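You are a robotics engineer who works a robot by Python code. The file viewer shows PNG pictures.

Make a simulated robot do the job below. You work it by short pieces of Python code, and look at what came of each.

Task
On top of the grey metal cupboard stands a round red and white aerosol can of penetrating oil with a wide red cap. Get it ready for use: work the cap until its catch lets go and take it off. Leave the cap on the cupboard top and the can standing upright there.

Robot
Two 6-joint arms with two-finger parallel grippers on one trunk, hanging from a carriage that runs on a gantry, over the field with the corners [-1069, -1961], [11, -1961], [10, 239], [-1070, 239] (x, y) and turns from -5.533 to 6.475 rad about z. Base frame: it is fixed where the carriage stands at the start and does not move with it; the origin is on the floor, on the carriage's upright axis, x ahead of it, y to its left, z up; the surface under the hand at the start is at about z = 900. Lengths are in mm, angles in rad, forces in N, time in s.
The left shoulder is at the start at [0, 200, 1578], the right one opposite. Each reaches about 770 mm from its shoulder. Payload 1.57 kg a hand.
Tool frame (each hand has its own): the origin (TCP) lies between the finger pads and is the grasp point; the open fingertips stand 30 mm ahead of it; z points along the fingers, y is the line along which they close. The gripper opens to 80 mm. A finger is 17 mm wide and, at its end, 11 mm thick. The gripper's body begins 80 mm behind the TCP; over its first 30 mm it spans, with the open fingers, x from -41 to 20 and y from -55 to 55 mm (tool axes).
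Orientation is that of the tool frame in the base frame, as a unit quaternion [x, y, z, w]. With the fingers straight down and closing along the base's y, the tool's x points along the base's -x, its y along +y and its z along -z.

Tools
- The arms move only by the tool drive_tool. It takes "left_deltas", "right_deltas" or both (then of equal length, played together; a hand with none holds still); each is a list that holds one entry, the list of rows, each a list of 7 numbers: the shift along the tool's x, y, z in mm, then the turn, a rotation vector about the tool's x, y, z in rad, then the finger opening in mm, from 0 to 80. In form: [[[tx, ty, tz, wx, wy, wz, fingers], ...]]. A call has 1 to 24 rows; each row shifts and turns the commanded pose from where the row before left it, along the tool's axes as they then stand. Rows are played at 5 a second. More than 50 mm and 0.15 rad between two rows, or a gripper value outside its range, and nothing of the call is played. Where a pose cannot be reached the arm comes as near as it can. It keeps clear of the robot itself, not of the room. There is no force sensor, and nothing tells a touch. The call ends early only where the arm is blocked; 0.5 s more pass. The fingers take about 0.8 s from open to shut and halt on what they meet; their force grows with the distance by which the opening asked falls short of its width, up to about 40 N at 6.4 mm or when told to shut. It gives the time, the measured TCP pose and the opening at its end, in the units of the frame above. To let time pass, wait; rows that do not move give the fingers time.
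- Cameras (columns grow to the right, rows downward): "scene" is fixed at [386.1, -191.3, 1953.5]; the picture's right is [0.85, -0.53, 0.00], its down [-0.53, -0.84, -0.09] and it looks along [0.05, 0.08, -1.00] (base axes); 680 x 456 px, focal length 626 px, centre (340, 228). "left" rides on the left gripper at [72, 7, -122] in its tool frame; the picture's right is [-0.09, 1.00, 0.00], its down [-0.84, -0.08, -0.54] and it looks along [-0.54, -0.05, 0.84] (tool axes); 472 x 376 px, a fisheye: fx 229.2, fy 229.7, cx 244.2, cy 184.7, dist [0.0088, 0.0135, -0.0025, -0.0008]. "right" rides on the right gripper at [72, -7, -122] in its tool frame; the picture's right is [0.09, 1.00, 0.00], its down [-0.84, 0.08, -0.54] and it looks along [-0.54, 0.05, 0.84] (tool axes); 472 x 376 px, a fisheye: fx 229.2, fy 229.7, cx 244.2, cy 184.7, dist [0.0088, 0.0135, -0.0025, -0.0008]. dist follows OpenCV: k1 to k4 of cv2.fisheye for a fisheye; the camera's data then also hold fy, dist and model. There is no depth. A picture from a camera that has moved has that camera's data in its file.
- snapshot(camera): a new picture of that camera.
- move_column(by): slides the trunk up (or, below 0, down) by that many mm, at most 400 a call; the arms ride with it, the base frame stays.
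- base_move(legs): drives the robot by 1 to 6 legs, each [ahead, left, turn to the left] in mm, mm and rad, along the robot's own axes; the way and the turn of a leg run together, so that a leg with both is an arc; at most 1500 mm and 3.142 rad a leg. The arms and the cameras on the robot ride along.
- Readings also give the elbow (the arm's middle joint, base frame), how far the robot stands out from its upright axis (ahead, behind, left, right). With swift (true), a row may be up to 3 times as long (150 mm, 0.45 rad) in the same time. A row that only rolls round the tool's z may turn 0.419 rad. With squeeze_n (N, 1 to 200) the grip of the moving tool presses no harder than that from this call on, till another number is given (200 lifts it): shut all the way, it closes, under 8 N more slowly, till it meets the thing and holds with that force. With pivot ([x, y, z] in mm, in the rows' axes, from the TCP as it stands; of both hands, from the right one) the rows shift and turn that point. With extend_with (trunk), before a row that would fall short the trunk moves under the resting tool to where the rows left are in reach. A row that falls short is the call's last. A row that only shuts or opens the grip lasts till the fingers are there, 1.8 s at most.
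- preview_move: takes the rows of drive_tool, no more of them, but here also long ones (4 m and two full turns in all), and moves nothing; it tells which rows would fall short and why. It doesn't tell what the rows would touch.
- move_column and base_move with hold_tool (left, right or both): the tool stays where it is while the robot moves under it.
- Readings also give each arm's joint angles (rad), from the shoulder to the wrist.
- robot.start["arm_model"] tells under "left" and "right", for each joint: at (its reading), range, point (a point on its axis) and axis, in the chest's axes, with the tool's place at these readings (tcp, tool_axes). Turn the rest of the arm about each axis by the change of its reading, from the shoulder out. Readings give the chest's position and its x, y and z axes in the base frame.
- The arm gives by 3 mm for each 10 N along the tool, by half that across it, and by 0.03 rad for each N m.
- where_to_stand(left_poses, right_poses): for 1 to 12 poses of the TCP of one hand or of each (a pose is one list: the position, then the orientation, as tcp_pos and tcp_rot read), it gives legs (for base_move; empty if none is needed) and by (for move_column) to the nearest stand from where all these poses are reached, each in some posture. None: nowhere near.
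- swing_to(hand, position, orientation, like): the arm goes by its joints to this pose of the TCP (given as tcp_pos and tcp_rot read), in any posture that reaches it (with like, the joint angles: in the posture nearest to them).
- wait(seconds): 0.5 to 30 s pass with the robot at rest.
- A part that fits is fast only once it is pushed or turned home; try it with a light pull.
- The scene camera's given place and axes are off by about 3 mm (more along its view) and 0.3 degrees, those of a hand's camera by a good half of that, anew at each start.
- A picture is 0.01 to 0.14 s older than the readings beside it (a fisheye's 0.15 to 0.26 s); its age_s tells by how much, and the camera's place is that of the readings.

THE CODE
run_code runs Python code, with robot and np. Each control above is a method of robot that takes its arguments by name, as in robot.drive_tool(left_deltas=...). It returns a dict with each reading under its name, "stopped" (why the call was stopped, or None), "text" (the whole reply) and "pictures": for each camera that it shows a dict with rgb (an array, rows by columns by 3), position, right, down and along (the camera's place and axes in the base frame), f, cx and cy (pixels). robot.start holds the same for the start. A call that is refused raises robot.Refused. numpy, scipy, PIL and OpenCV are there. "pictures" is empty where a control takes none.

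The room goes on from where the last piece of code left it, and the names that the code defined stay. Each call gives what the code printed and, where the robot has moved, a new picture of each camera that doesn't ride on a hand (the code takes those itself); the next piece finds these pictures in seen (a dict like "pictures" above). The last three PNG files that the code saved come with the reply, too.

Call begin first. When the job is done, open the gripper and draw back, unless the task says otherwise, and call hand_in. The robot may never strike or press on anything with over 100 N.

Request:
begin()

```text
The code runs in /workdir/runs/start0.
clock: 0.0
left_tcp_pos: [321.8, 200.4, 1000.6]
left_tcp_rot: [0.001, 0.969, 0.0, 0.248]
left_finger_gap: 79.9
left_joint angles: [0.0, -0.15, 0.0, 1.536, 0.0, -0.887, 0.0]
left_elbow: [-10.4, 199.6, 1275.4]
right_tcp_pos: [337.9, -434.4, 999.5]
right_tcp_rot: [0.0, 1.0, 0.0, 0.0]
right_finger_gap: 80.1
right_joint angles: [0.606, 0.785, 0.0, 0.175, 0.0, -0.96, -0.606]
right_elbow: [197.2, -335.5, 1386.8]
trunk travel left (down, up): [-577.0, 59.0]
robot x, y, heading: [2.1, -2.1, -0.004]
stands out: [389.0, 94.0, 263.0, 489.0]
chest position: [-0.2, 0.6, 1577.4]
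chest axes: [[1.0, 0.0, 0.0], [0.0, 1.0, 0.0], [0.0, 0.0, 1.0]]
at 0 s; pictures: scene
```

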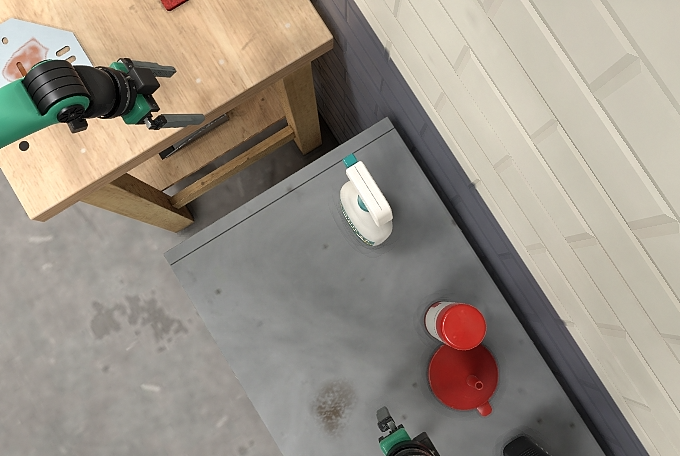

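```python
import json
from PIL import Image
print({k:v for k,v in robot.start.items() if k not in ('pictures',)})
for c in ('left','right','scene'):
    r=robot.snapshot(camera=c)
    p=r['pictures'][c]
    print({k:v for k,v in p.items() if k!='rgb'})
    im=Image.fromarray(p['rgb']); im=im.resize((im.width*2,im.height*2),Image.LANCZOS); im.save(c+'.png')
```

```text
{'stopped': None, 'text': 'clock: 0.0\nleft_tcp_pos: [321.8, 200.4, 1000.6]\nleft_tcp_rot: [0.001, 0.969, 0.0, 0.248]\nleft_finger_gap: 79.9\nleft_joint angles: [0.0, -0.15, 0.0, 1.536, 0.0, -0.887, 0.0]\nleft_elbow: [-10.4, 199.6, 1275.4]\nright_tcp_pos: [337.9, -434.4, 999.5]\nright_tcp_rot: [0.0, 1.0, 0.0, 0.0]\nright_finger_gap: 80.1\nright_joint angles: [0.606, 0.785, 0.0, 0.175, 0.0, -0.96, -0.606]\nright_elbow: [197.2, -335.5, 1386.8]\ntrunk travel left (down, up): [-577.0, 59.0]\nrobot x, y, heading: [2.1, -2.1, -0.004]\nstands out: [389.0, 94.0, 263.0, 489.0]\nchest position: [-0.2, 0.6, 1577.4]\nchest axes: [[1.0, 0.0, 0.0], [0.0, 1.0, 0.0], [0.0, 0.0, 1.0]]', 'clock': 0.0, 'left_tcp_pos': [321.8, 200.4, 1000.6], 'left_tcp_rot': [0.001, 0.969, 0.0, 0.248], 'left_finger_gap': 79.9, 'left_joint angles': [0.0, -0.15, 0.0, 1.536, 0.0, -0.887, 0.0], 'left_elbow': [-10.4, 199.6, 1275.4], 'right_tcp_pos': [337.9, -434.4, 999.5], 'right_tcp_rot': [0.0, 1.0, 0.0, 0.0], 'right_finger_gap': 80.1, 'right_joint angles': [0.606, 0.785, 0.0, 0.175, 0.0, -0.96, -0.606], 'right_elbow': [197.2, -335.5, 1386.8], 'trunk travel left (down, up)': [-577.0, 59.0], 'robot x, y, heading': [2.1, -2.1, -0.004], 'stands out': [389.0, 94.0, 263.0, 489.0], 'chest position': [-0.2, 0.6, 1577.4], 'chest axes': [[1.0, 0.0, 0.0], [0.0, 1.0, 0.0], [0.0, 0.0, 1.0]], 'arm_model': {'left': {'at': [0.0, -0.1494, 0.0, 1.53606, -0.00017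, -0.88593, 0.00035], 'range': [[-1.8675, 1.8675], [-1.15192, 2.16421], [0.0, 0.0], [0.03491, 2.56563], [-2.86234, 2.86234], [-0.95993, 2.00713], [-3.00197, 3.00197]], 'point': [[0.0, 199.6, 95.2], [0.0, 199.6, 0.0], [-13.5, 199.6, -89.8], [-12.1, 199.6, -304.5], [55.8, 199.6, -351.1], [212.9, 199.6, -380.4], [246.6, 199.6, -441.8]], 'axis': [[0.0, 0.0, 1.0], [0.0001, -1.0, 0.0], [0.0, 0.0, 0.0], [0.0001, -1.0, 0.0], [-0.9831, 0.0, 0.1831], [0.0, -1.0, -0.0002], [-0.4801, -0.0002, 0.8772]], 'slides': [False, False, False, False, False, False, False], 'tcp': [321.0, 199.6, -577.8], 'tool_axes': [[-0.8772, -0.0002, -0.4801], [-0.0003, 1.0, 0.0001], [0.4801, 0.0002, -0.8772]]}, 'right': {'at': [0.60598, 0.78557, 0.0, 0.17453, -0.00017, -0.95993, -0.60598], 'range': [[-1.8675, 1.8675], [-1.15192, 2.16421], [0.0, 0.0], [0.03491, 2.56563], [-2.86234, 2.86234], [-0.95993, 2.00713], [-3.00197, 3.00197]], 'point': [[0.0, -199.6, 95.2], [0.0, -199.6, 0.0], [52.8, -236.2, -64.2], [195.5, -335.0, -190.5], [230.4, -359.2, -261.0], [338.1, -433.8, -352.7], [338.1, -433.8, -422.7]], 'axis': [[0.0, 0.0, -1.0], [-0.5696, -0.822, 0.0], [0.0, 0.0, 0.0], [-0.5696, -0.822, 0.0], [0.6734, -0.4666, -0.5734], [-0.5695, -0.822, 0.0001], [0.0001, -0.0002, -1.0]], 'slides': [False, False, False, False, False, False, False], 'tcp': [338.1, -433.9, -577.7], 'tool_axes': [[-1.0, 0.0, -0.0001], [0.0, 1.0, -0.0002], [0.0001, -0.0002, -1.0]]}}}
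{'position': array([ 200.1,  206.6, 1072.2]), 'right': array([0.0814, 0.9957, 0.0452]), 'down': array([ 0.4734, -0.0785,  0.8774]), 'along': array([ 0.8771, -0.05  , -0.4777]), 'f': 229.2, 'cx': 244.2, 'cy': 184.7, 'fy': 229.7, 'dist': array([ 0.0088,  0.0135, -0.0025, -0.0008]), 'model': 'fisheye', 'age_s': 0.227}
{'position': array([ 265.6, -440.3, 1122.9]), 'right': array([-9.280e-02,  9.956e-01,  5.000e-04]), 'down': array([0.8365, 0.0777, 0.5424]), 'along': array([ 0.5401,  0.0508, -0.8401]), 'f': 229.2, 'cx': 244.2, 'cy': 184.7, 'fy': 229.7, 'dist': array([ 0.0088,  0.0135, -0.0025, -0.0008]), 'model': 'fisheye', 'age_s': 0.187}
{'position': array([ 386.1, -191.3, 1953.5]), 'right': array([ 0.8458, -0.5335,  0.    ]), 'down': array([-0.5312, -0.8421, -0.0936]), 'along': array([ 0.05  ,  0.0792, -0.9956]), 'f': 626.4, 'cx': 340.0, 'cy': 228.0, 'age_s': 0.09}
at 0 s; pictures: left.png, right.png, scene.png
```

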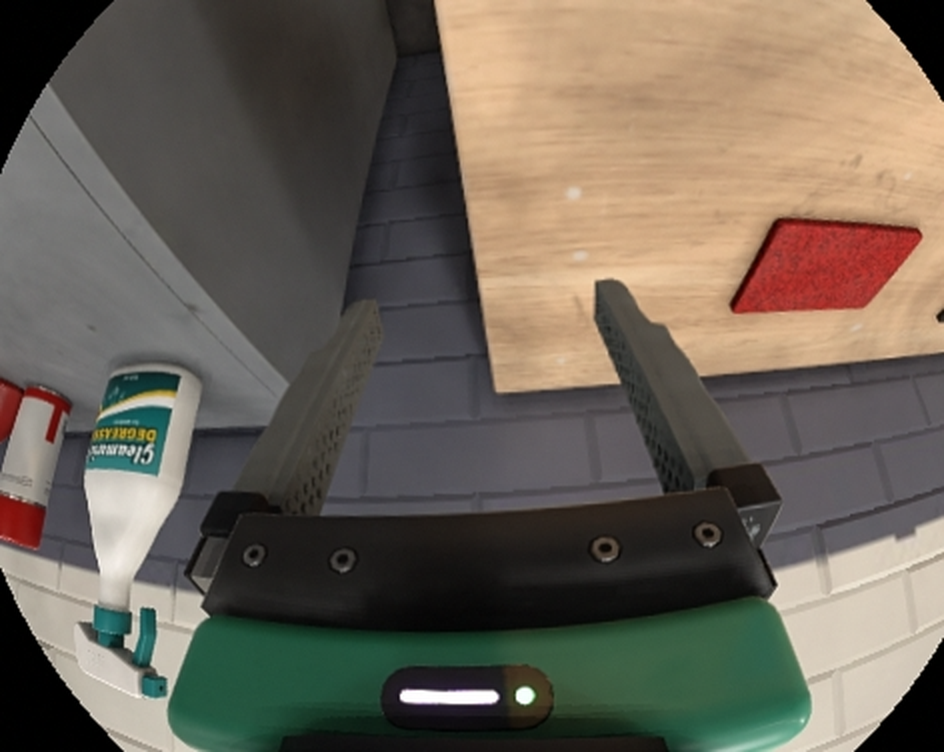

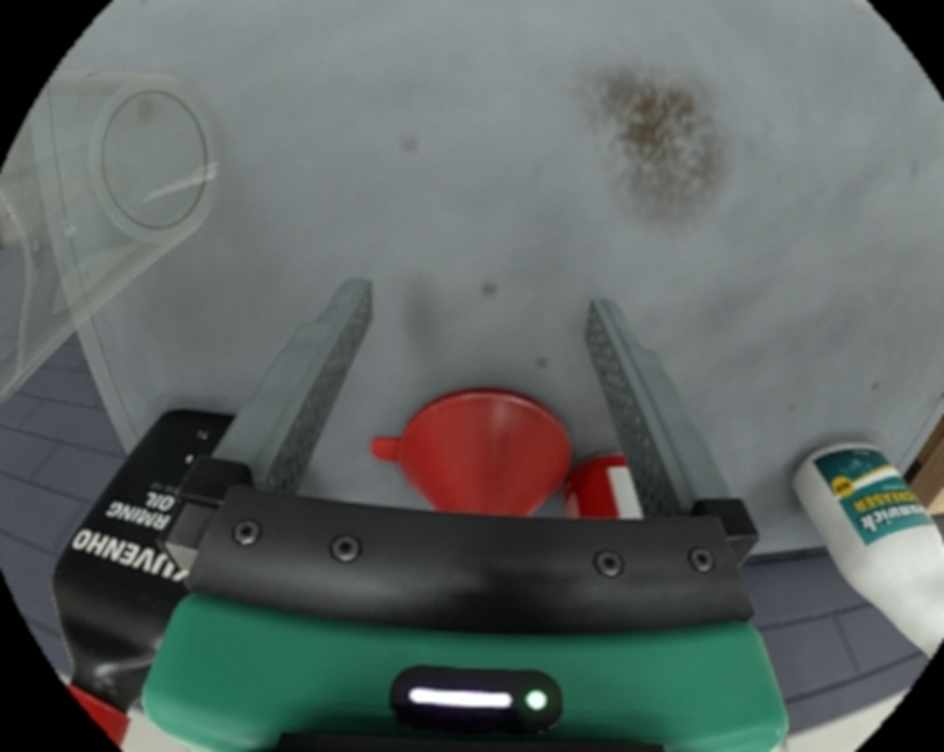

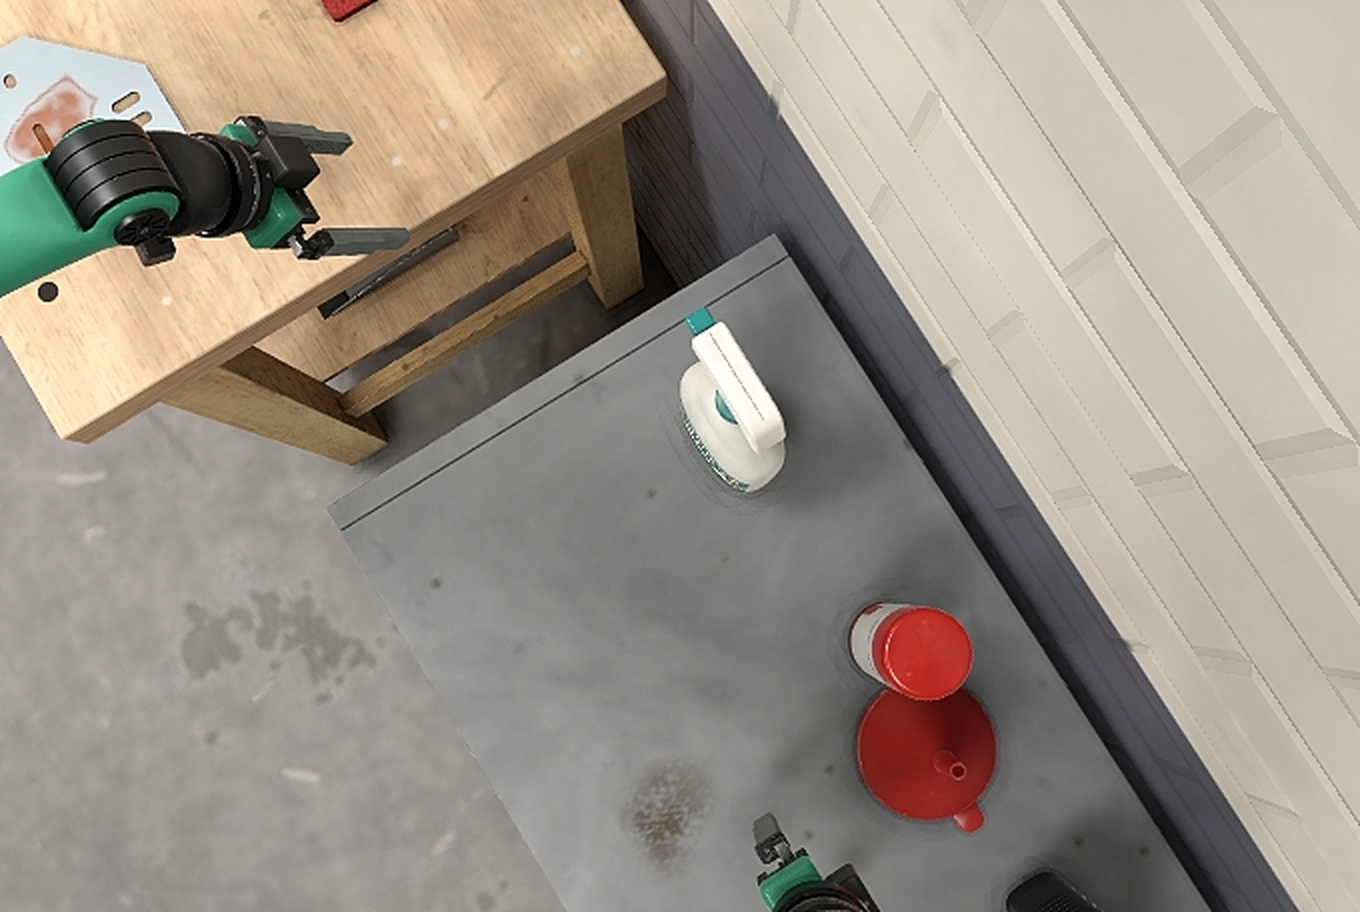

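```python
import cv2
from scipy.spatial.transform import Rotation as R
np.set_printoptions(precision=3,suppress=True,linewidth=150)
def ray(p,u,v):
    if p.get('model')=='fisheye':
        K=np.array([[p['f'],0,p['cx']],[0,p['fy'],p['cy']],[0,0,1.]])
        xd=(u-p['cx'])/p['f']; yd=(v-p['cy'])/p['fy']
        td=np.hypot(xd,yd); k=p['dist']; t=td
        for _ in range(20):
            t=td/(1+k[0]*t**2+k[1]*t**4+k[2]*t**6+k[3]*t**8)
        s=np.sin(t)/max(td,1e-9)
        d=np.array([xd*s,yd*s,np.cos(t)])
    else:
        d=np.array([(u-p['cx'])/p['f'],(v-p['cy'])/p['f'],1.])
    w=d[0]*np.array(p['right'])+d[1]*np.array(p['down'])+d[2]*np.array(p['along'])
    return np.array(p['position']),w/np.linalg.norm(w)
def onz(p,u,v,z):
    o,d=ray(p,u,v); return o+d*(z-o[2])/d[2]
def proj(p,X):
    X=np.atleast_2d(np.array(X,float))-np.array(p['position'])
    x=X@np.array(p['right']); y=X@np.array(p['down']); z=X@np.array(p['along'])
    if p.get('model')=='fisheye':
        r=np.hypot(x,y); t=np.arctan2(r,z); k=p['dist']
        td=t*(1+k[0]*t**2+k[1]*t**4+k[2]*t**6+k[3]*t**8)
        s=td/np.maximum(r,1e-9)
        return np.c_[p['cx']+p['f']*x*s,p['cy']+p['fy']*y*s]
    return np.c_[p['cx']+p['f']*x/z,p['cy']+p['f']*y/z]
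def tri(obs):
    A=np.zeros((3,3));b=np.zeros(3)
    for p,u,v in obs:
        o,d=ray(p,u,v);M=np.eye(3)-np.outer(d,d);A+=M;b+=M@o
    X=np.linalg.solve(A,b)
    return X,[proj(p,X)[0]-[u,v] for p,u,v in obs]
def snap(c,scale=2,name=None):
    p=robot.snapshot(camera=c)['pictures'][c]
    im=Image.fromarray(p['rgb']); im=im.resize((im.width*scale,im.height*scale),Image.LANCZOS); im.save((name or c)+'.png')
    return p
def crop(p,box,s,name):
    im=Image.fromarray(p['rgb']).crop(box); im=im.resize((im.width*s,im.height*s),Image.BICUBIC); im.save(name+'.png')
S0=robot.snapshot(camera='scene')['pictures']['scene']
L0=robot.snapshot(camera='left')['pictures']['left']
R0=robot.snapshot(camera='right')['pictures']['right']
for n,(u,v) in dict(c1=(164,255),c2=(388,117),edge=(285,455),back=(605,455),can=(447,321),fun=(463,376),spray=(366,212),oil=(525,450),stain=(333,405)).items():
    print(n,onz(S0,u,v,900))
for z in (1050,1075,1100,1125): print(z,onz(S0,463,326.5,z),np.linalg.norm(onz(S0,440,326,z)-onz(S0,486,326,z)))
print('jug',onz(R0,77,80,900))
crop(S0,(400,280,520,430),7,'a')
crop(L0,(0,160,120,360),5,'b')
```

```text
c1 [164.213  11.89  900.   ]
c2 [610.939  10.51  900.   ]
edge [ 164.286 -374.596  900.   ]
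back [ 606.432 -653.486  900.   ]
can [ 506.751 -334.225  900.   ]
fun [ 479.859 -423.716  900.   ]
spray [ 490.765 -107.965  900.   ]
oil [ 500.318 -577.165  900.   ]
stain [ 273.177 -348.79   900.   ]
1050 [ 504.637 -332.574 1050.   ] 65.67620869474123
1075 [ 501.357 -328.665 1075.   ] 63.85893673307161
1100 [ 498.077 -324.756 1100.   ] 62.04166477140191
1125 [ 494.797 -320.847 1125.   ] 60.22439280973234
jug [ 289.517 -622.949  900.   ]
at 0 s; pictures: a.png, b.png
```

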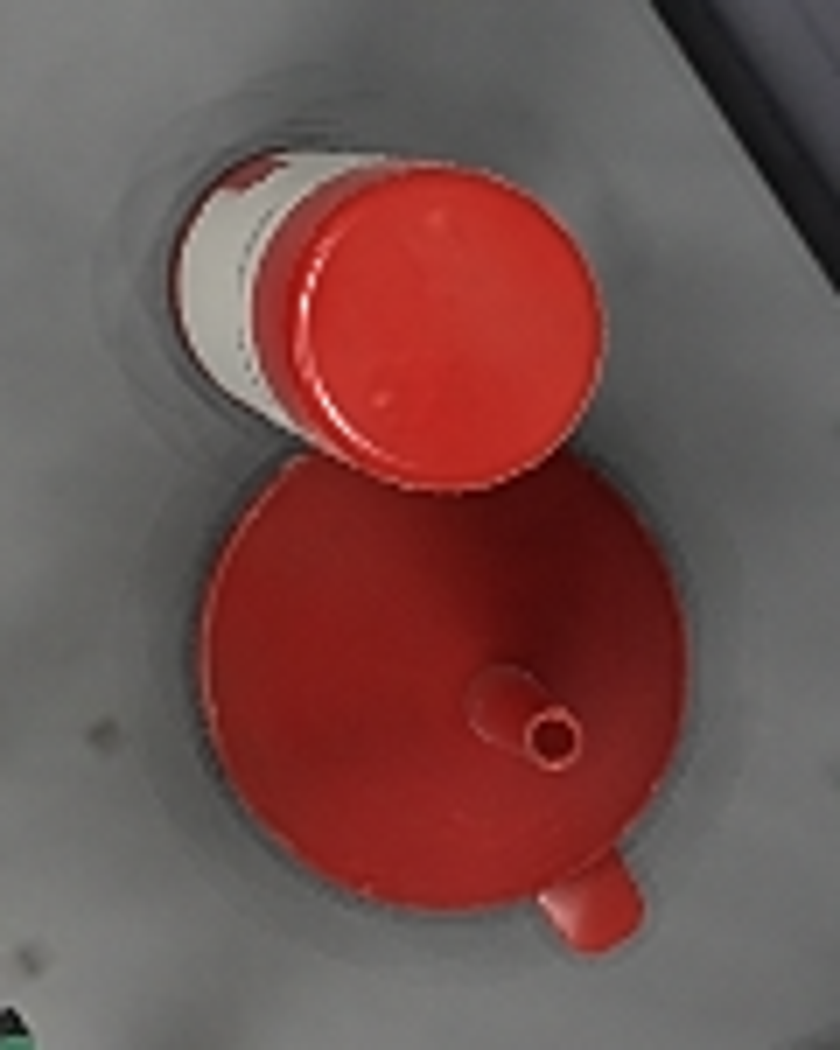

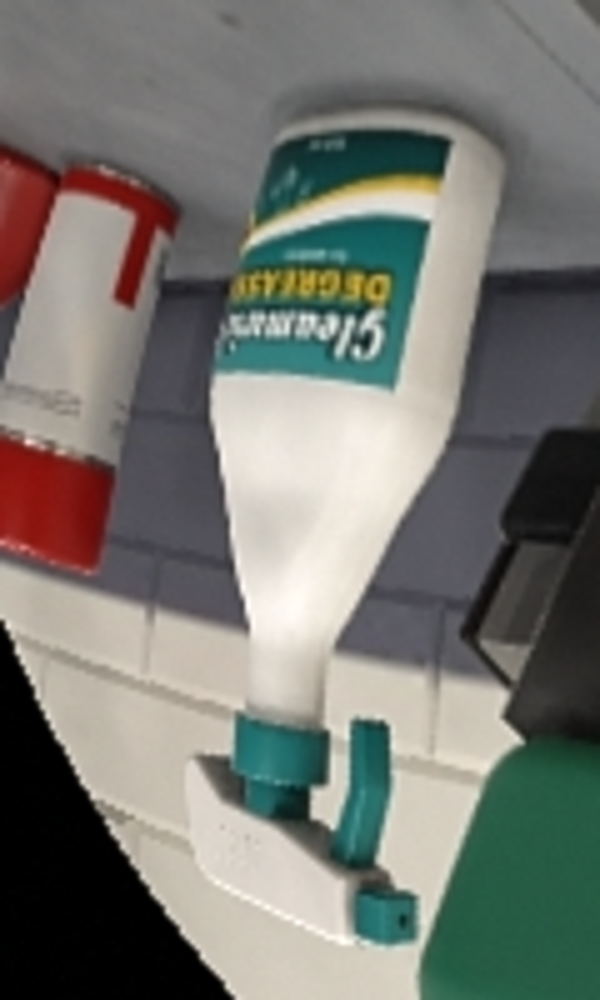

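```python
from scipy.optimize import least_squares
AM=robot.start['arm_model']
def fk(h,q,full=False):
    m=AM[h]; Rm=np.eye(3); t=np.zeros(3); pts=[]
    for i in range(7):
        a=np.array(m['axis'][i]); p=np.array(m['point'][i])
        pts.append(Rm@p+t)
        if np.linalg.norm(a)<.5: continue
        Ri=R.from_rotvec(a/np.linalg.norm(a)*(q[i]-m['at'][i])).as_matrix()
        t=t+Rm@(p-Ri@p); Rm=Rm@Ri
    T=np.array(m['tool_axes']).T
    if full: return Rm@np.array(m['tcp'])+t,Rm@T,np.array(pts)
    return Rm@np.array(m['tcp'])+t,Rm@T
print(fk('left',AM['left']['at']), R.from_quat(robot.start['left_tcp_rot']).as_matrix())
IDX=[0,1,3,4,5,6]
def ik(h,pos,Rt,chest,head=0,q0=None):
    Rc=R.from_euler('z',head).as_matrix()
    p=Rc.T@(np.array(pos)-np.array(chest)); Rr=Rc.T@Rt
    rg=np.array(AM[h]['range'])[IDX]
    out=[]
    seeds=[q0] if q0 is not None else [[0,0,0,1.3,a,b,c] for a,b,c in [(0,.5,0),(0,-.5,0),(1.5,.7,-1.5),(-1.5,.7,1.5),(0,.5,2.8),(0,.5,-2.8),(2.5,1,-2.5),(-2.5,1,2.5),(1.5,.7,1.5),(-1.5,.7,-1.5),(2.5,1,0),(-2.5,1,0)]]
    for s in seeds:
        def f(x):
            q=np.zeros(7);q[IDX]=x
            P,M=fk(h,q); return np.r_[P-p,200*R.from_matrix(M@Rr.T).as_rotvec()]
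        x0=np.clip(np.array(s,float)[IDX],rg[:,0]+1e-3,rg[:,1]-1e-3)
        r=least_squares(f,x0,bounds=(rg[:,0],rg[:,1]),max_nfev=60)
        q=np.zeros(7);q[IDX]=r.x
        e=np.linalg.norm(r.fun)
        if q0 is not None: return q,e
        if e<2 and not any(np.abs(q-o).max()<.05 for o in out): out.append(q)
    return out
def ori(yaw,pitch,roll=0):
    # pitch: degrees below horizontal; roll 0: camera under the hand
    y,p=np.radians([yaw,pitch])
    z=np.array([np.cos(y)*np.cos(p),np.sin(y)*np.cos(p),-np.sin(p)])
    yy=np.array([-np.sin(y),np.cos(y),0]); x=np.cross(yy,z)
    return np.c_[x,yy,z]@R.from_euler('z',roll,degrees=True).as_matrix()
ST=dict(robot.start)
def upd(r):
    for k,v in r.items():
        if k not in('pictures',): ST[k]=v
    if r.get('stopped'): print('STOPPED',r['stopped'])
    return r
def pose(h): return np.array(ST[h+'_tcp_pos']),R.from_quat(ST[h+'_tcp_rot']).as_matrix()
GR={'left':80,'right':80}
def rows_to(h,wps,step=35,astep=.11,grip=None,start=None):
    P,M=start if start is not None else pose(h)
    g=GR[h] if grip is None else grip
    rows=[]
    for Pt,Mt in wps:
        Pt=np.array(Pt,float)
        if Mt is None: Mt=M
        rv=R.from_matrix(M.T@Mt).as_rotvec()
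        n=int(max(1,np.ceil(np.linalg.norm(Pt-P)/step),np.ceil(np.linalg.norm(rv)/astep)))
        d=(Pt-P)/n
        for i in range(n):
            rows.append([*map(float,M.T@d),*map(float,rv/n),float(g)])
            M=M@R.from_rotvec(rv/n).as_matrix(); P=P+d
    return rows
def status(h):
    P,M=pose(h); z=M[:,2]
    print(h,'P',P,'yaw %.1f pitch %.1f'%(np.degrees(np.arctan2(z[1],z[0])),np.degrees(np.arcsin(-z[2]))),'y',M[:,1],'gap',ST[h+'_finger_gap'],'q',np.array(ST[h+'_joint angles']),'t',ST['clock'])
def go(h,wps,step=35,astep=.11,grip=None,start=None,**kw):
    rows=rows_to(h,wps,step,astep,grip,start)
    if grip is not None: GR[h]=grip
    for i in range(0,len(rows),24):
        r=upd(robot.drive_tool(**{h+'_deltas':[rows[i:i+24]]},**kw))
        if r.get('stopped'): break
    status(h); return r
def prev(h,wps,**kw):
    rows=rows_to(h,wps,step=200,astep=.5)
    r=robot.preview_move(**{h+'_deltas':[rows]},**kw); print(r['text'])
prev('right',[([338,-434,1120],ori(0,60)),([420,-355,1115],ori(18,50))])
for ch in ([0,0,1577],[0,-260,1577],[0,-260,1450]):
    print(ch)
    print(' R look',ik('right',[430,-355,1110],ori(18,50),ch))
    print(' L look',ik('left',[440,-300,1110],ori(-28,50),ch))
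    print(' L grip',ik('left',[503,-330,975],ori(-28,25),ch))
```

```text
(array([ 321. ,  199.6, -577.8]), array([[-0.877, -0.   ,  0.48 ],
       [-0.   ,  1.   ,  0.   ],
       [-0.48 ,  0.   , -0.877]])) [[-0.877  0.002  0.48 ]
 [ 0.002  1.    -0.   ]
 [-0.48   0.    -0.877]]
right hand would fall short: row 1, 2, 3 (row 1: joint 3 at its end (1 is at the shoulder); short by 58.0 mm and 0.262 rad; another posture of the arm reaches the last pose; with extend_with the robot looks for a place from which the rows are in reach)
[0, 0, 1577]
 R look [array([ 0.6  ,  0.285,  0.   ,  1.371, -2.573,  1.239,  2.154])]
 L look []
 L grip []
[0, -260, 1577]
 R look []
 L look [array([-0.503,  0.292,  0.   ,  1.36 , -0.011, -0.954,  0.017])]
 L grip []
[0, -260, 1450]
 R look []
 L look []
 L grip [array([-0.494,  0.456,  0.   ,  0.713, -0.13 , -0.035,  0.133]), array([-0.496,  0.458,  0.   ,  0.709,  2.862,  0.032, -2.859]), array([-0.488,  0.46 ,  0.   ,  0.702, -2.862,  0.025,  2.862])]
at 0 s; pictures: scene
```

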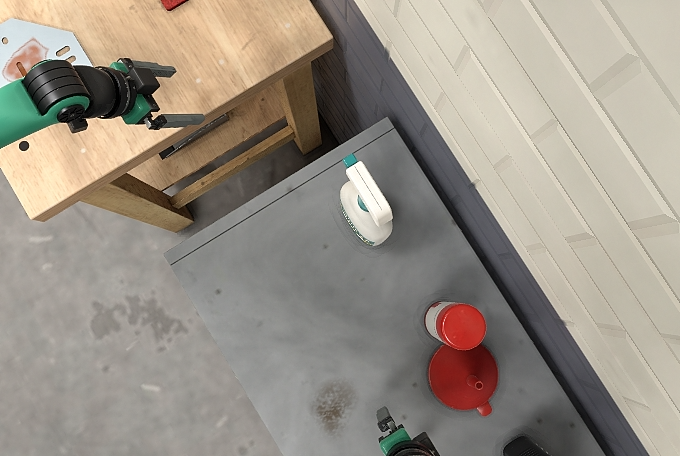

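```python
def chest(): return np.array(ST['chest position']), np.arctan2(ST['chest axes'][0][1],ST['chest axes'][0][0])
def check(h,wps,ch=None,hd=None,q=None,start=None,n=4):
    c0,h0=chest(); ch=c0 if ch is None else ch; hd=h0 if hd is None else hd
    q=np.array(ST[h+'_joint angles']) if q is None else q
    P,M=pose(h) if start is None else start
    for Pt,Mt in wps:
        Pt=np.array(Pt,float); Mt=M if Mt is None else Mt; rv=R.from_matrix(M.T@Mt).as_rotvec()
        for s in np.linspace(0,1,n+1)[1:]:
            q,e=ik(h,P+(Pt-P)*s,M@R.from_rotvec(rv*s).as_matrix(),ch,hd,q)
            pts=fk(h,q,True)[2]@R.from_euler('z',hd).as_matrix().T+ch
            print(np.round(P+(Pt-P)*s),q[IDX],'err %.1f'%e,'elb',np.round(pts[3]),'wr',np.round(pts[5]))
        P,M=Pt,Mt
    return q
check('right',[([350,-420,1030],ori(20,60)),([350,-390,1110],ori(20,40))])
prev('right',[([350,-420,1030],ori(20,60)),([350,-390,1110],ori(20,40))])
```

```text
[ 341. -431. 1007.] [ 0.654  0.843  0.035  0.141 -0.834 -0.834] err 11.6 elb [ 197. -350. 1401.] wr [ 324. -447. 1225.]
[ 344. -427. 1015.] [ 0.712  0.834  0.035  0.323 -0.815 -1.108] err 22.3 elb [ 187. -360. 1399.] wr [ 306. -463. 1222.]
[ 347. -424. 1022.] [ 0.778  0.819  0.035  0.532 -0.823 -1.415] err 28.4 elb [ 174. -370. 1395.] wr [ 284. -479. 1215.]
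[ 350. -420. 1030.] [ 0.844  0.797  0.035  0.735 -0.863 -1.717] err 29.5 elb [ 159. -378. 1390.] wr [ 260. -491. 1207.]
[ 350. -412. 1050.] [ 0.888  0.798  0.035  0.849 -0.945 -1.834] err 40.5 elb [ 151. -385. 1390.] wr [ 247. -503. 1207.]
[ 350. -405. 1070.] [ 0.905  0.782  0.035  0.972 -0.96  -1.941] err 51.6 elb [ 146. -385. 1386.] wr [ 238. -502. 1201.]
[ 350. -398. 1090.] [ 0.908  0.762  0.035  1.094 -0.96  -2.036] err 65.5 elb [ 143. -383. 1381.] wr [ 233. -497. 1193.]
[ 350. -390. 1110.] [ 0.901  0.745  0.035  1.212 -0.96  -2.119] err 80.8 elb [ 142. -379. 1377.] wr [ 230. -490. 1187.]
right hand would fall short: row 1, 2, 3 (row 1: joint 3 at its end (1 is at the shoulder); short by 17.0 mm and 0.279 rad; another posture of the arm reaches the last pose; with extend_with the robot looks for a place from which the rows are in reach)
at 0 s; pictures: scene
```

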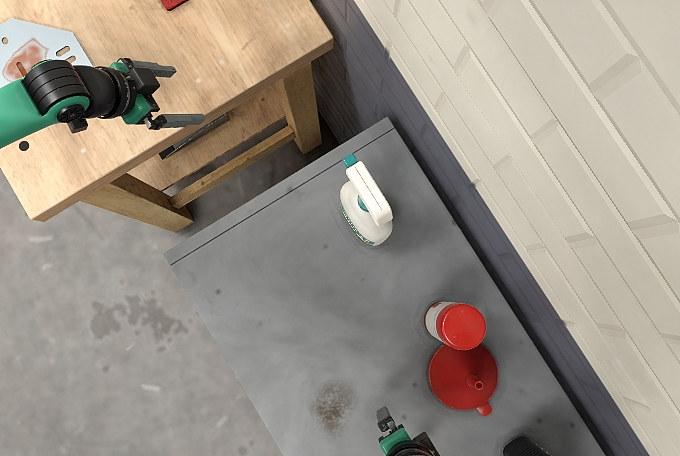

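```python
def jpath(h,qs,n=8,show=True):
    ch,hd=chest(); Rc=R.from_euler('z',hd).as_matrix()
    q=np.array(ST[h+'_joint angles']); w=[]
    for qt in qs:
        qt=np.array(qt,float)
        for s in np.linspace(0,1,n+1)[1:]:
            P,M=fk(h,q+(qt-q)*s); w.append((Rc@P+ch,Rc@M))
            if show: z=(Rc@M)[:,2]; print(np.round(w[-1][0]),'yaw %.0f pitch %.0f'%(np.degrees(np.arctan2(z[1],z[0])),np.degrees(np.arcsin(-z[2]))))
        q=qt
    return w
w=jpath('right',[[0.55,0.45,0,0.8,0,-0.8,-0.4],[0.2,-0.35,0,1.85,0,-0.55,0]],n=5)
prev('right',w)
```

```text
[ 354. -438.  995.] yaw -34 pitch 85
[ 368. -442.  994.] yaw -33 pitch 80
[ 381. -445.  997.] yaw -33 pitch 75
[ 393. -446. 1002.] yaw -32 pitch 69
[ 402. -446. 1011.] yaw -32 pitch 64
[ 402. -409. 1010.] yaw -27 pitch 58
[ 395. -371. 1018.] yaw -23 pitch 53
[ 380. -334. 1036.] yaw -19 pitch 47
[ 360. -299. 1064.] yaw -15 pitch 41
[ 336. -267. 1101.] yaw -11 pitch 36
every row is in reach
at 0 s; pictures: scene
```

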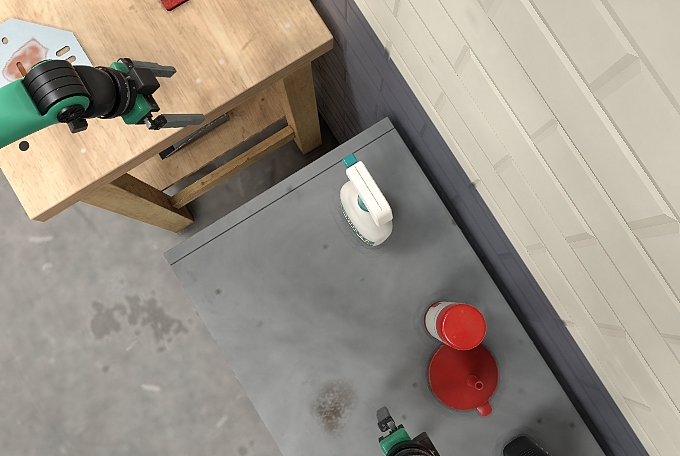

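```python
w=jpath('right',[[0.55,0.33,0,0.9,0,-0.88,-0.4],[0.3,-0.35,0,1.85,0,-0.6,0]],n=5)
prev('right',w)
go('right',w)
R1=snap('right')
```

```text
[ 345. -433.  989.] yaw -34 pitch 86
[ 351. -431.  982.] yaw -33 pitch 82
[ 354. -427.  978.] yaw -33 pitch 78
[ 356. -423.  977.] yaw -32 pitch 74
[ 356. -417.  980.] yaw -32 pitch 70
[ 357. -394.  986.] yaw -29 pitch 64
[ 354. -370. 1001.] yaw -26 pitch 57
[ 347. -346. 1023.] yaw -23 pitch 51
[ 335. -321. 1054.] yaw -20 pitch 45
[ 321. -298. 1092.] yaw -17 pitch 38
every row is in reach
right P [ 322.1 -299.  1093.5] yaw -17.3 pitch 38.6 y [ 0.295  0.955 -0.003] gap 80.1 q [ 0.295 -0.349  0.     1.855 -0.01  -0.607  0.01 ] t 3.6
at 4 s; pictures: scene, right.png
```

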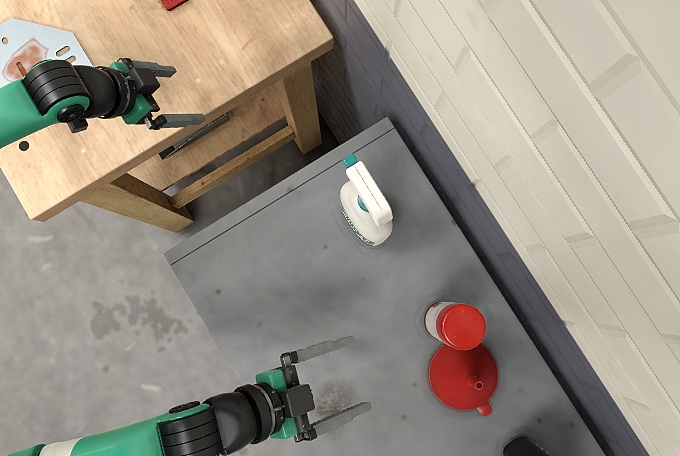

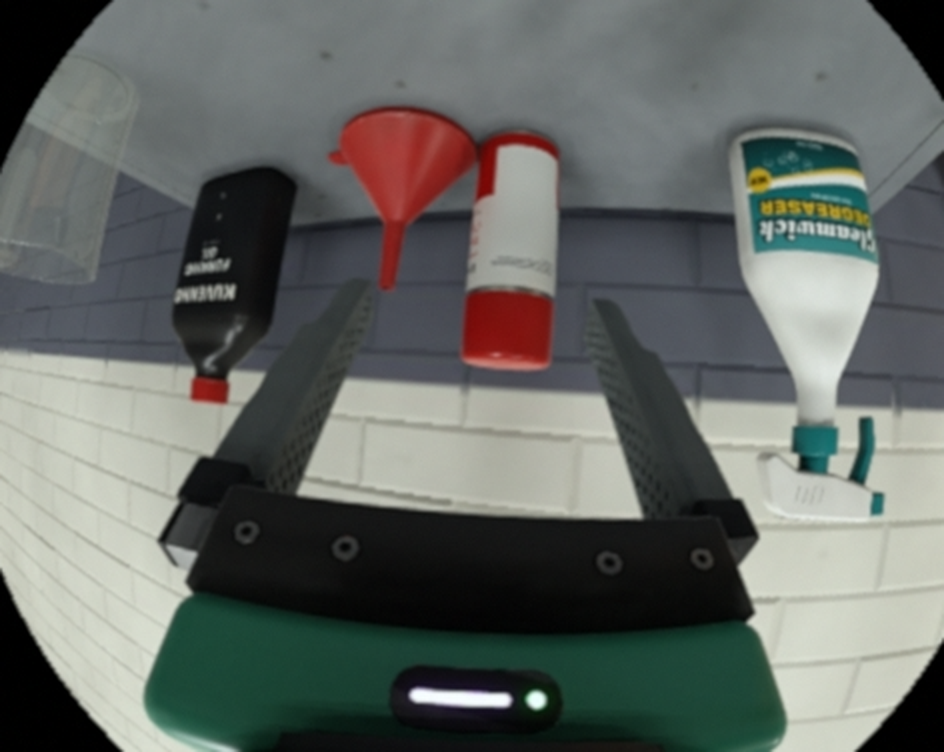

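```python
print(tri([(S0,463.3,326.5),(R1,253.3,179)]))
print('funnel tip',tri([(S0,479,385.5),(R1,193.5,144)]))
def at_r(p,u,v,xy):
    o,d=ray(p,u,v); s=np.dot(np.array(xy)-o[:2],d[:2])/np.dot(d[:2],d[:2]); return o+s*d
print('jug top',at_r(R1,20,137,[290,-623]), 'oil top',at_r(R1,104,200,[500,-600]),'spray',at_r(R1,410,258,[490,-108]))
for v in (65.5,143,146,176): print(v,at_r(R1,256,v,[470,-326]))
w=[([470,-328,1135],ori(-14,45))]
check('right',w); prev('right',w)
```

```text
(array([ 502.319, -330.362, 1069.529]), [array([0.199, 0.383]), array([ 0.452, -0.038])])
funnel tip (array([ 480.983, -420.61 , 1023.439]), [array([0.062, 0.209]), array([ 0.254, -0.026])])
jug top [ 306.354 -617.391 1048.217] oil top [ 488.922 -609.707 1121.838] spray [ 486.653 -101.709 1167.993]
65.5 [ 468.837 -330.829  902.745]
143 [ 470.469 -323.817 1025.74 ]
146 [ 470.522 -323.559 1029.857]
176 [ 471.029 -320.968 1069.672]
[ 359. -306. 1104.] [ 0.292 -0.219  1.821  0.004 -0.733 -0.009] err 0.0 elb [ -32. -189. 1275.] wr [ 194. -257. 1249.]
[ 396. -314. 1114.] [ 0.286 -0.086  1.76   0.013 -0.832 -0.02 ] err 0.0 elb [   7. -201. 1273.] wr [ 235. -268. 1264.]
[ 433. -321. 1125.] [ 0.282  0.052  1.669  0.021 -0.908 -0.031] err 0.0 elb [  47. -213. 1277.] wr [ 275. -279. 1279.]
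[ 470. -328. 1135.] [ 0.279  0.194  1.548  0.03  -0.957 -0.042] err 0.0 elb [  87. -224. 1287.] wr [ 316. -289. 1294.]
every row is in reach
at 4 s; pictures: scene
```

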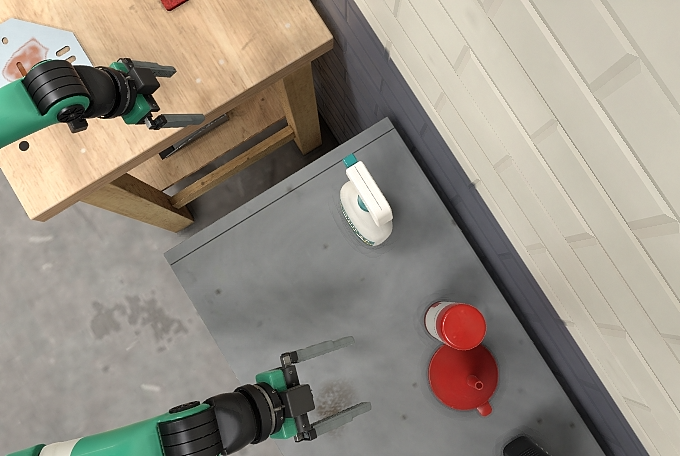

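```python
w=[([420,-315,1125],ori(-14,42)),([505,-332,1125],ori(-14,43))]
prev('right',w)
go('right',w)
R2=snap('right')
im=Image.fromarray(R2['rgb']).crop((170,0,330,180)).rotate(180).resize((960,1080),Image.BICUBIC); im.save('a.png')
```

```text
every row is in reach
right P [ 504.  -330.6 1126.3] yaw -14.1 pitch 42.8 y [0.247 0.969 0.004] gap 80.1 q [ 0.264  0.288  0.     1.347  0.021 -0.812 -0.023] t 5.3
at 5 s; pictures: scene, right.png, a.png
```

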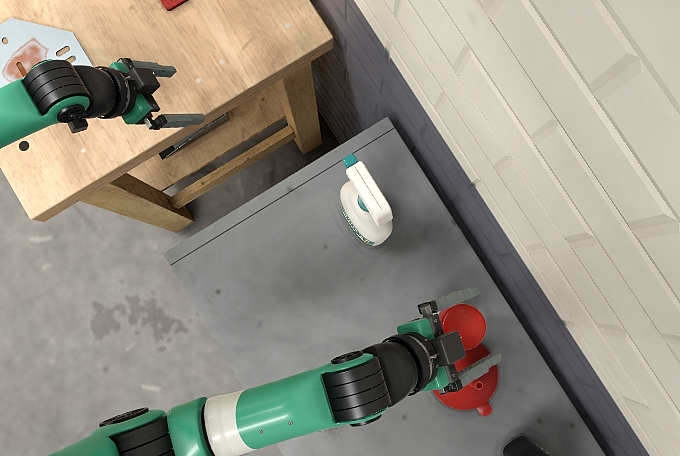

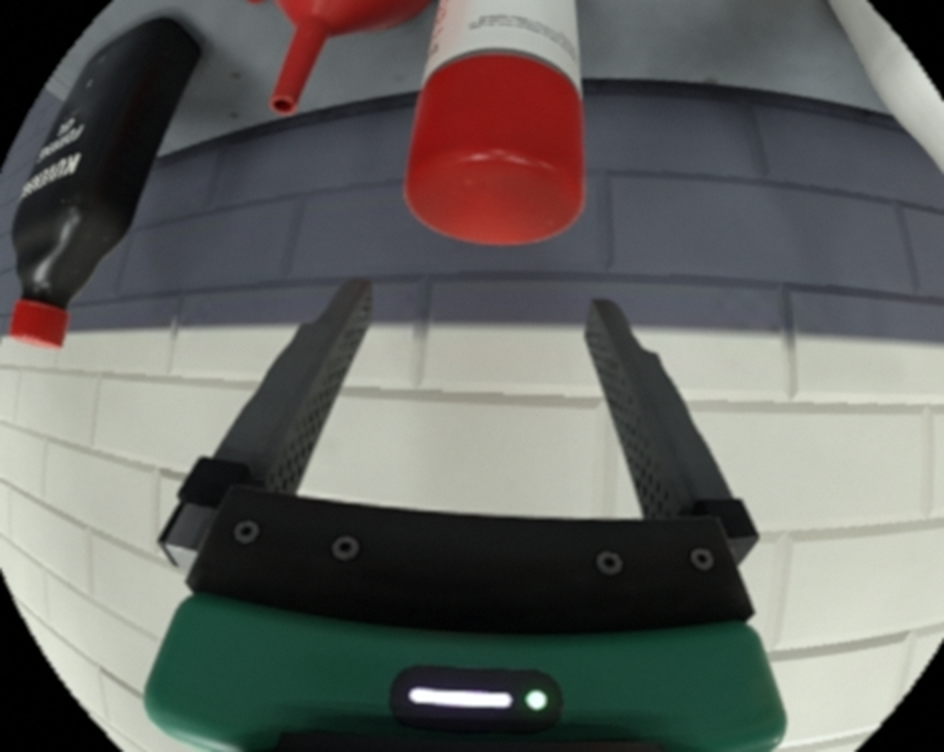

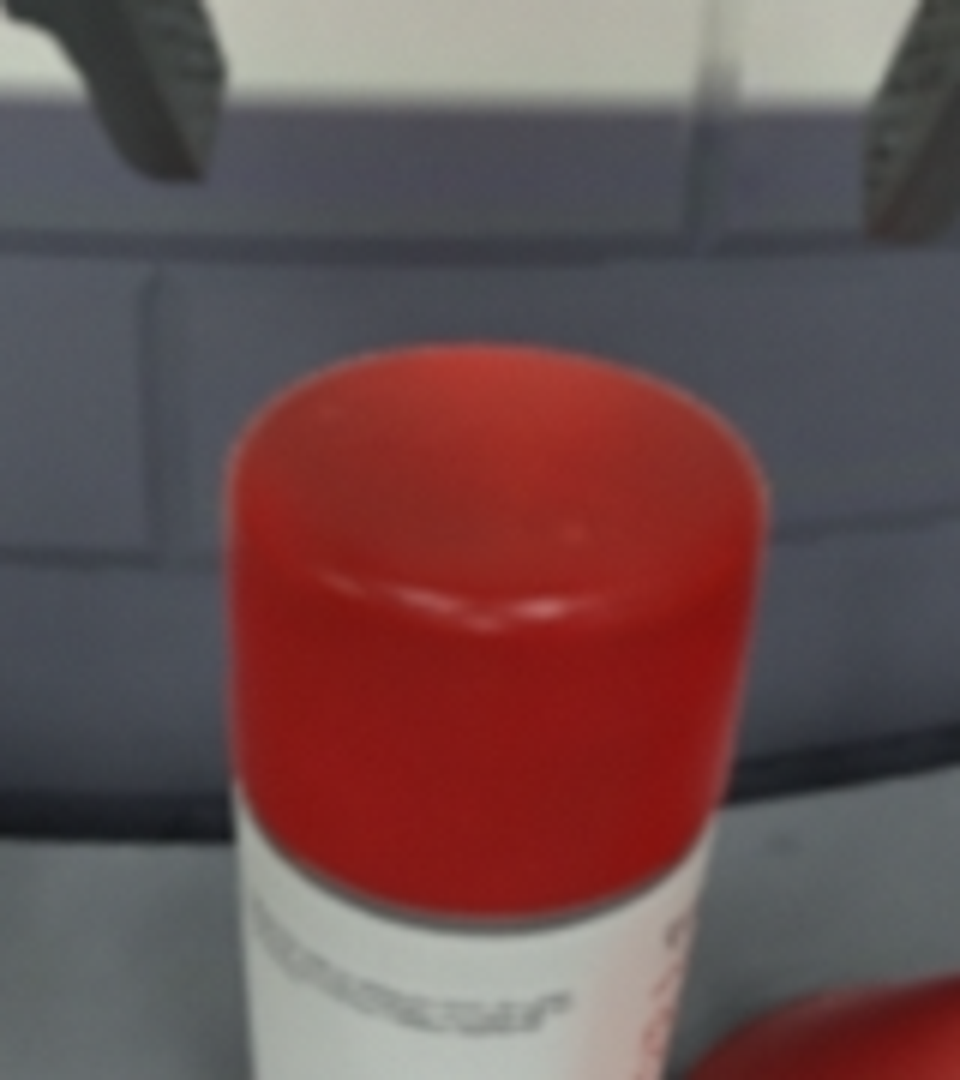

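```python
print('bench corner',onz(S0,33,218,900),onz(S0,333,40,900))
w=[([420,-305,1140],ori(-14,38)),([330,-200,1150],ori(0,28))]
check('right',w,n=2); prev('right',w)
go('right',w)
w=[([330,200,1080],ori(0,42)),([320,190,1160],ori(0,25))]
check('left',w,n=2); prev('left',w)
go('left',w)
```

```text
bench corner [  8.779 183.97  900.   ] [603.85  176.632 900.   ]
[ 462. -318. 1133.] [ 0.255  0.117  1.587  0.01  -0.839 -0.01 ] err 0.0 elb [  66. -216. 1281.] wr [ 296. -276. 1279.]
[ 420. -305. 1140.] [ 0.249 -0.049  1.781  0.005 -0.825 -0.006] err 0.0 elb [  18. -204. 1274.] wr [ 248. -262. 1279.]
[ 375. -252. 1145.] [ 0.164 -0.264  1.938  0.061 -0.68  -0.066] err 0.0 elb [ -46. -191. 1277.] wr [ 188. -230. 1268.]
[ 330. -200. 1150.] [ 0.008 -0.456  2.018  0.015 -0.48  -0.017] err 0.0 elb [-103. -198. 1291.] wr [ 131. -200. 1256.]
every row is in reach
right P [ 327.7 -202.1 1149.4] yaw 0.1 pitch 28.2 y [-0.002  1.    -0.001] gap 80.1 q [ 0.028 -0.464  0.     2.023  0.059 -0.478 -0.066] t 7.3
[ 326.  200. 1040.] [ 0.001 -0.253  1.712  0.001 -0.79  -0.003] err 0.0 elb [ -44.  200. 1276.] wr [ 186.  200. 1217.]
[ 330.  200. 1080.] [-0.001 -0.339  1.836 -0.001 -0.66   0.001] err 0.0 elb [ -69.  200. 1281.] wr [ 163.  200. 1231.]
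[ 325.  195. 1120.] [-0.037 -0.429  1.953 -0.061 -0.539  0.073] err 0.0 elb [ -96.  204. 1288.] wr [ 137.  195. 1244.]
[ 320.  190. 1160.] [-0.087 -0.504  2.041 -0.198 -0.411  0.219] err 0.0 elb [-117.  210. 1296.] wr [ 116.  190. 1255.]
every row is in reach
left P [ 319.5  189.7 1160.5] yaw 0.1 pitch 25.2 y [-0.004  1.    -0.005] gap 79.9 q [-0.087 -0.51   0.     2.046 -0.199 -0.414  0.223] t 9.2
at 9 s; pictures: scene
```

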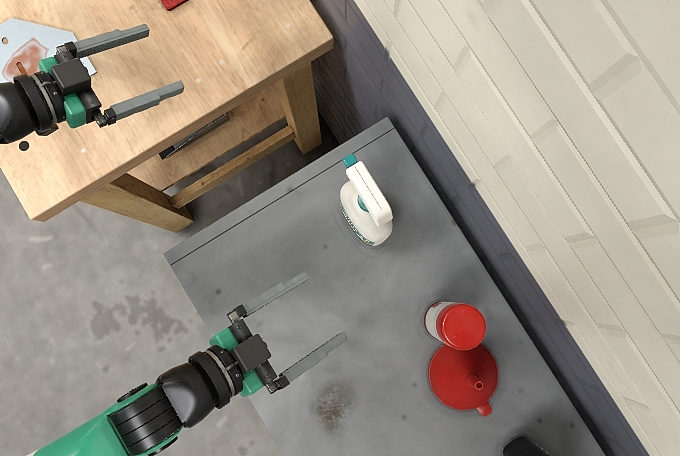

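```python
r=upd(robot.base_move(legs=[[0,-200,0]])); 
r=upd(robot.move_column(by=-130)); print(r['text'])
R3=snap('right'); L3=snap('left')
CAN=np.array([502.3,-330.4])
check('right',[([380,-334,1010],ori(2,20)),([503,-330,968],ori(2,20))],n=2)
```

```text
clock: 13.1
left_tcp_pos: [317.3, -11.4, 1030.3]
left_tcp_rot: [-0.001, 0.844, -0.002, 0.536]
left_finger_gap: 79.9
left_joint angles: [-0.084, -0.508, 0.0, 2.042, -0.194, -0.41, 0.216]
left_elbow: [-117.4, 8.7, 1168.4]
right_tcp_pos: [328.4, -404.1, 1019.2]
right_tcp_rot: [-0.001, 0.857, 0.002, 0.515]
right_finger_gap: 80.1
right_joint angles: [0.028, -0.463, 0.0, 2.016, 0.065, -0.475, -0.072]
right_elbow: [-108.1, -394.5, 1159.1]
trunk travel left (down, up): [-448.0, 188.0]
robot x, y, heading: [4.2, -200.1, -0.0]
stands out: [359.0, 175.0, 268.0, 264.0]
chest position: [-0.2, -200.6, 1447.5]
chest axes: [[1.0, -0.0012, 0.0], [0.0012, 1.0, 0.0], [0.0, 0.0, 1.0]]
[ 354. -369. 1015.] [-0.18  -0.379  1.889 -0.391 -0.389  0.431] err 0.0 elb [ -80. -415. 1154.] wr [ 149. -373. 1106.]
[ 380. -334. 1010.] [-0.336 -0.277  1.733 -0.864 -0.374  0.933] err 0.0 elb [ -48. -417. 1147.] wr [ 169. -341. 1087.]
[ 442. -332.  989.] [-0.259 -0.064  1.445 -0.905 -0.267  0.965] err 0.0 elb [  13. -397. 1143.] wr [ 230. -339. 1066.]
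[ 503. -330.  968.] [-0.213  0.186  1.039 -1.519 -0.166  1.579] err 0.0 elb [  86. -381. 1156.] wr [ 292. -337. 1045.]
at 13 s; pictures: scene, right.png, left.png
```

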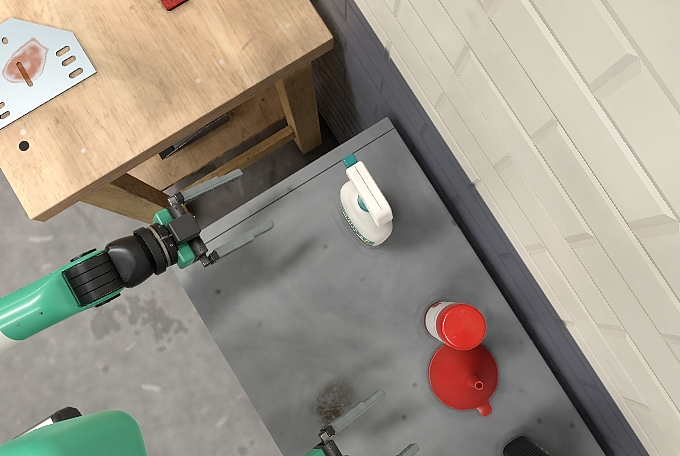

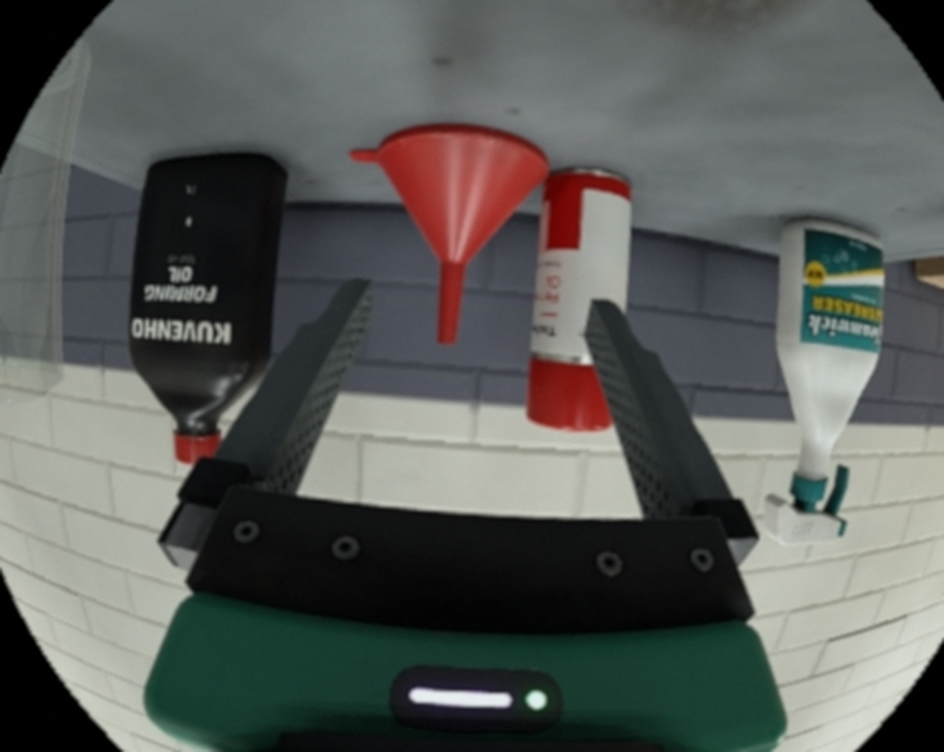

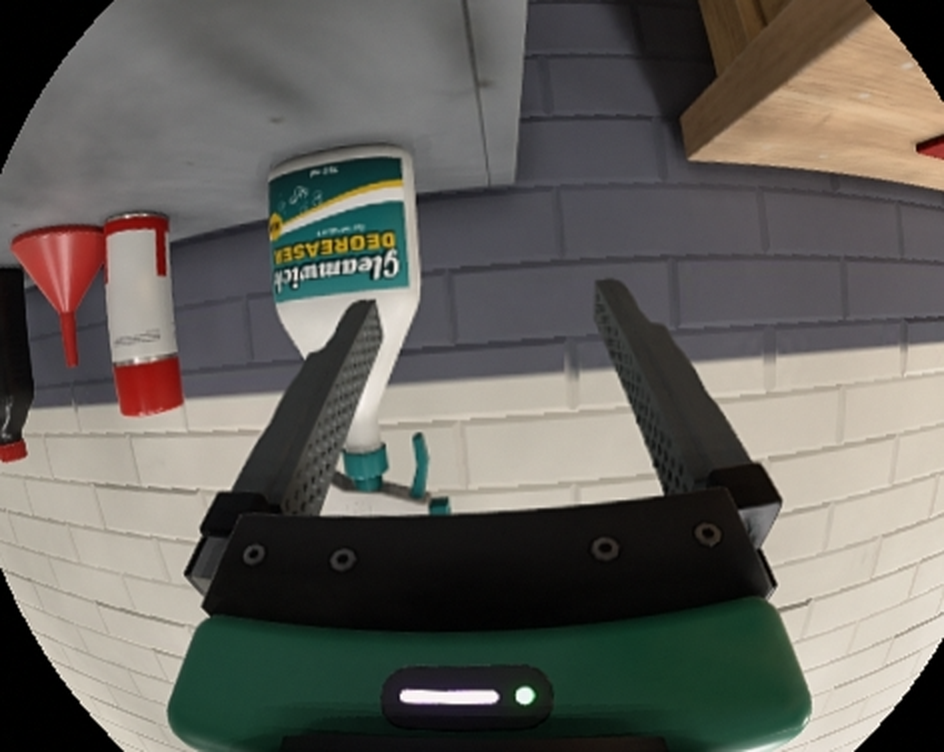

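```python
go('left',[([310,-20,1090],ori(-5,22))])
Mg=ori(7,25); Pg=np.array([502.3,-330.4,957.])
pre=Pg-Mg[:,2]*130
go('right',[(pre+[-30,-5,50],Mg)])
r=upd(robot.move_column(by=-35))
check('right',[(pre,Mg),(Pg,Mg)],n=2)
go('right',[(pre,Mg)])
def overlay(p,xy,zs,rad,name,s=2,box=None):
    im=cv2.resize(p['rgb'],None,fx=s,fy=s,interpolation=cv2.INTER_CUBIC).copy()
    a=np.linspace(0,2*np.pi,48)
    for z in zs:
        uv=proj(p,np.c_[xy[0]+rad*np.cos(a),xy[1]+rad*np.sin(a),np.full(48,z)])
        for u,v in uv: cv2.circle(im,(int((u)*s),int((v)*s)),1,(0,255,255),-1)
    if box: im=im[box[1]*s:box[3]*s,box[0]*s:box[2]*s]
    Image.fromarray(im).save(name+'.png')
R4=snap('right'); overlay(R4,CAN,[900,1028,1069],32,'right',3)
overlay(L3,CAN,[900,1028,1069],32,'left',6,(0,90,140,230))
```

```text
left P [ 311.5  -22.3 1087.6] yaw -4.9 pitch 21.8 y [ 0.085  0.996 -0.   ] gap 79.9 q [-0.024 -0.567  0.     2.264  0.112 -0.51  -0.119] t 14.7
right P [ 354.6 -348.6 1062. ] yaw 6.9 pitch 25.4 y [-0.12   0.993  0.002] gap 80.1 q [-0.183 -0.38   0.     2.108 -0.101 -0.604  0.112] t 15.7
[ 370. -347. 1020.] [-0.169 -0.329  2.036 -0.079 -0.577  0.087] err 0.0 elb [ -66. -411. 1117.] wr [ 168. -371. 1116.]
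[ 385. -345. 1012.] [-0.164 -0.279  1.961 -0.07  -0.549  0.077] err 0.0 elb [ -51. -408. 1114.] wr [ 183. -370. 1107.]
[ 444. -338.  984.] [-0.154 -0.079  1.663 -0.064 -0.45   0.07 ] err 0.0 elb [   9. -398. 1110.] wr [ 241. -362. 1080.]
[ 502. -330.  957.] [-0.148  0.142  1.282 -0.078 -0.291  0.085] err 0.0 elb [  75. -389. 1119.] wr [ 300. -355. 1052.]
right P [ 384.2 -344.2 1010.2] yaw 7.3 pitch 24.9 y [-0.128  0.992 -0.004] gap 80.1 q [-0.166 -0.281  0.     1.951 -0.066 -0.534  0.07 ] t 17.5
at 17 s; pictures: scene, right.png, left.png
```

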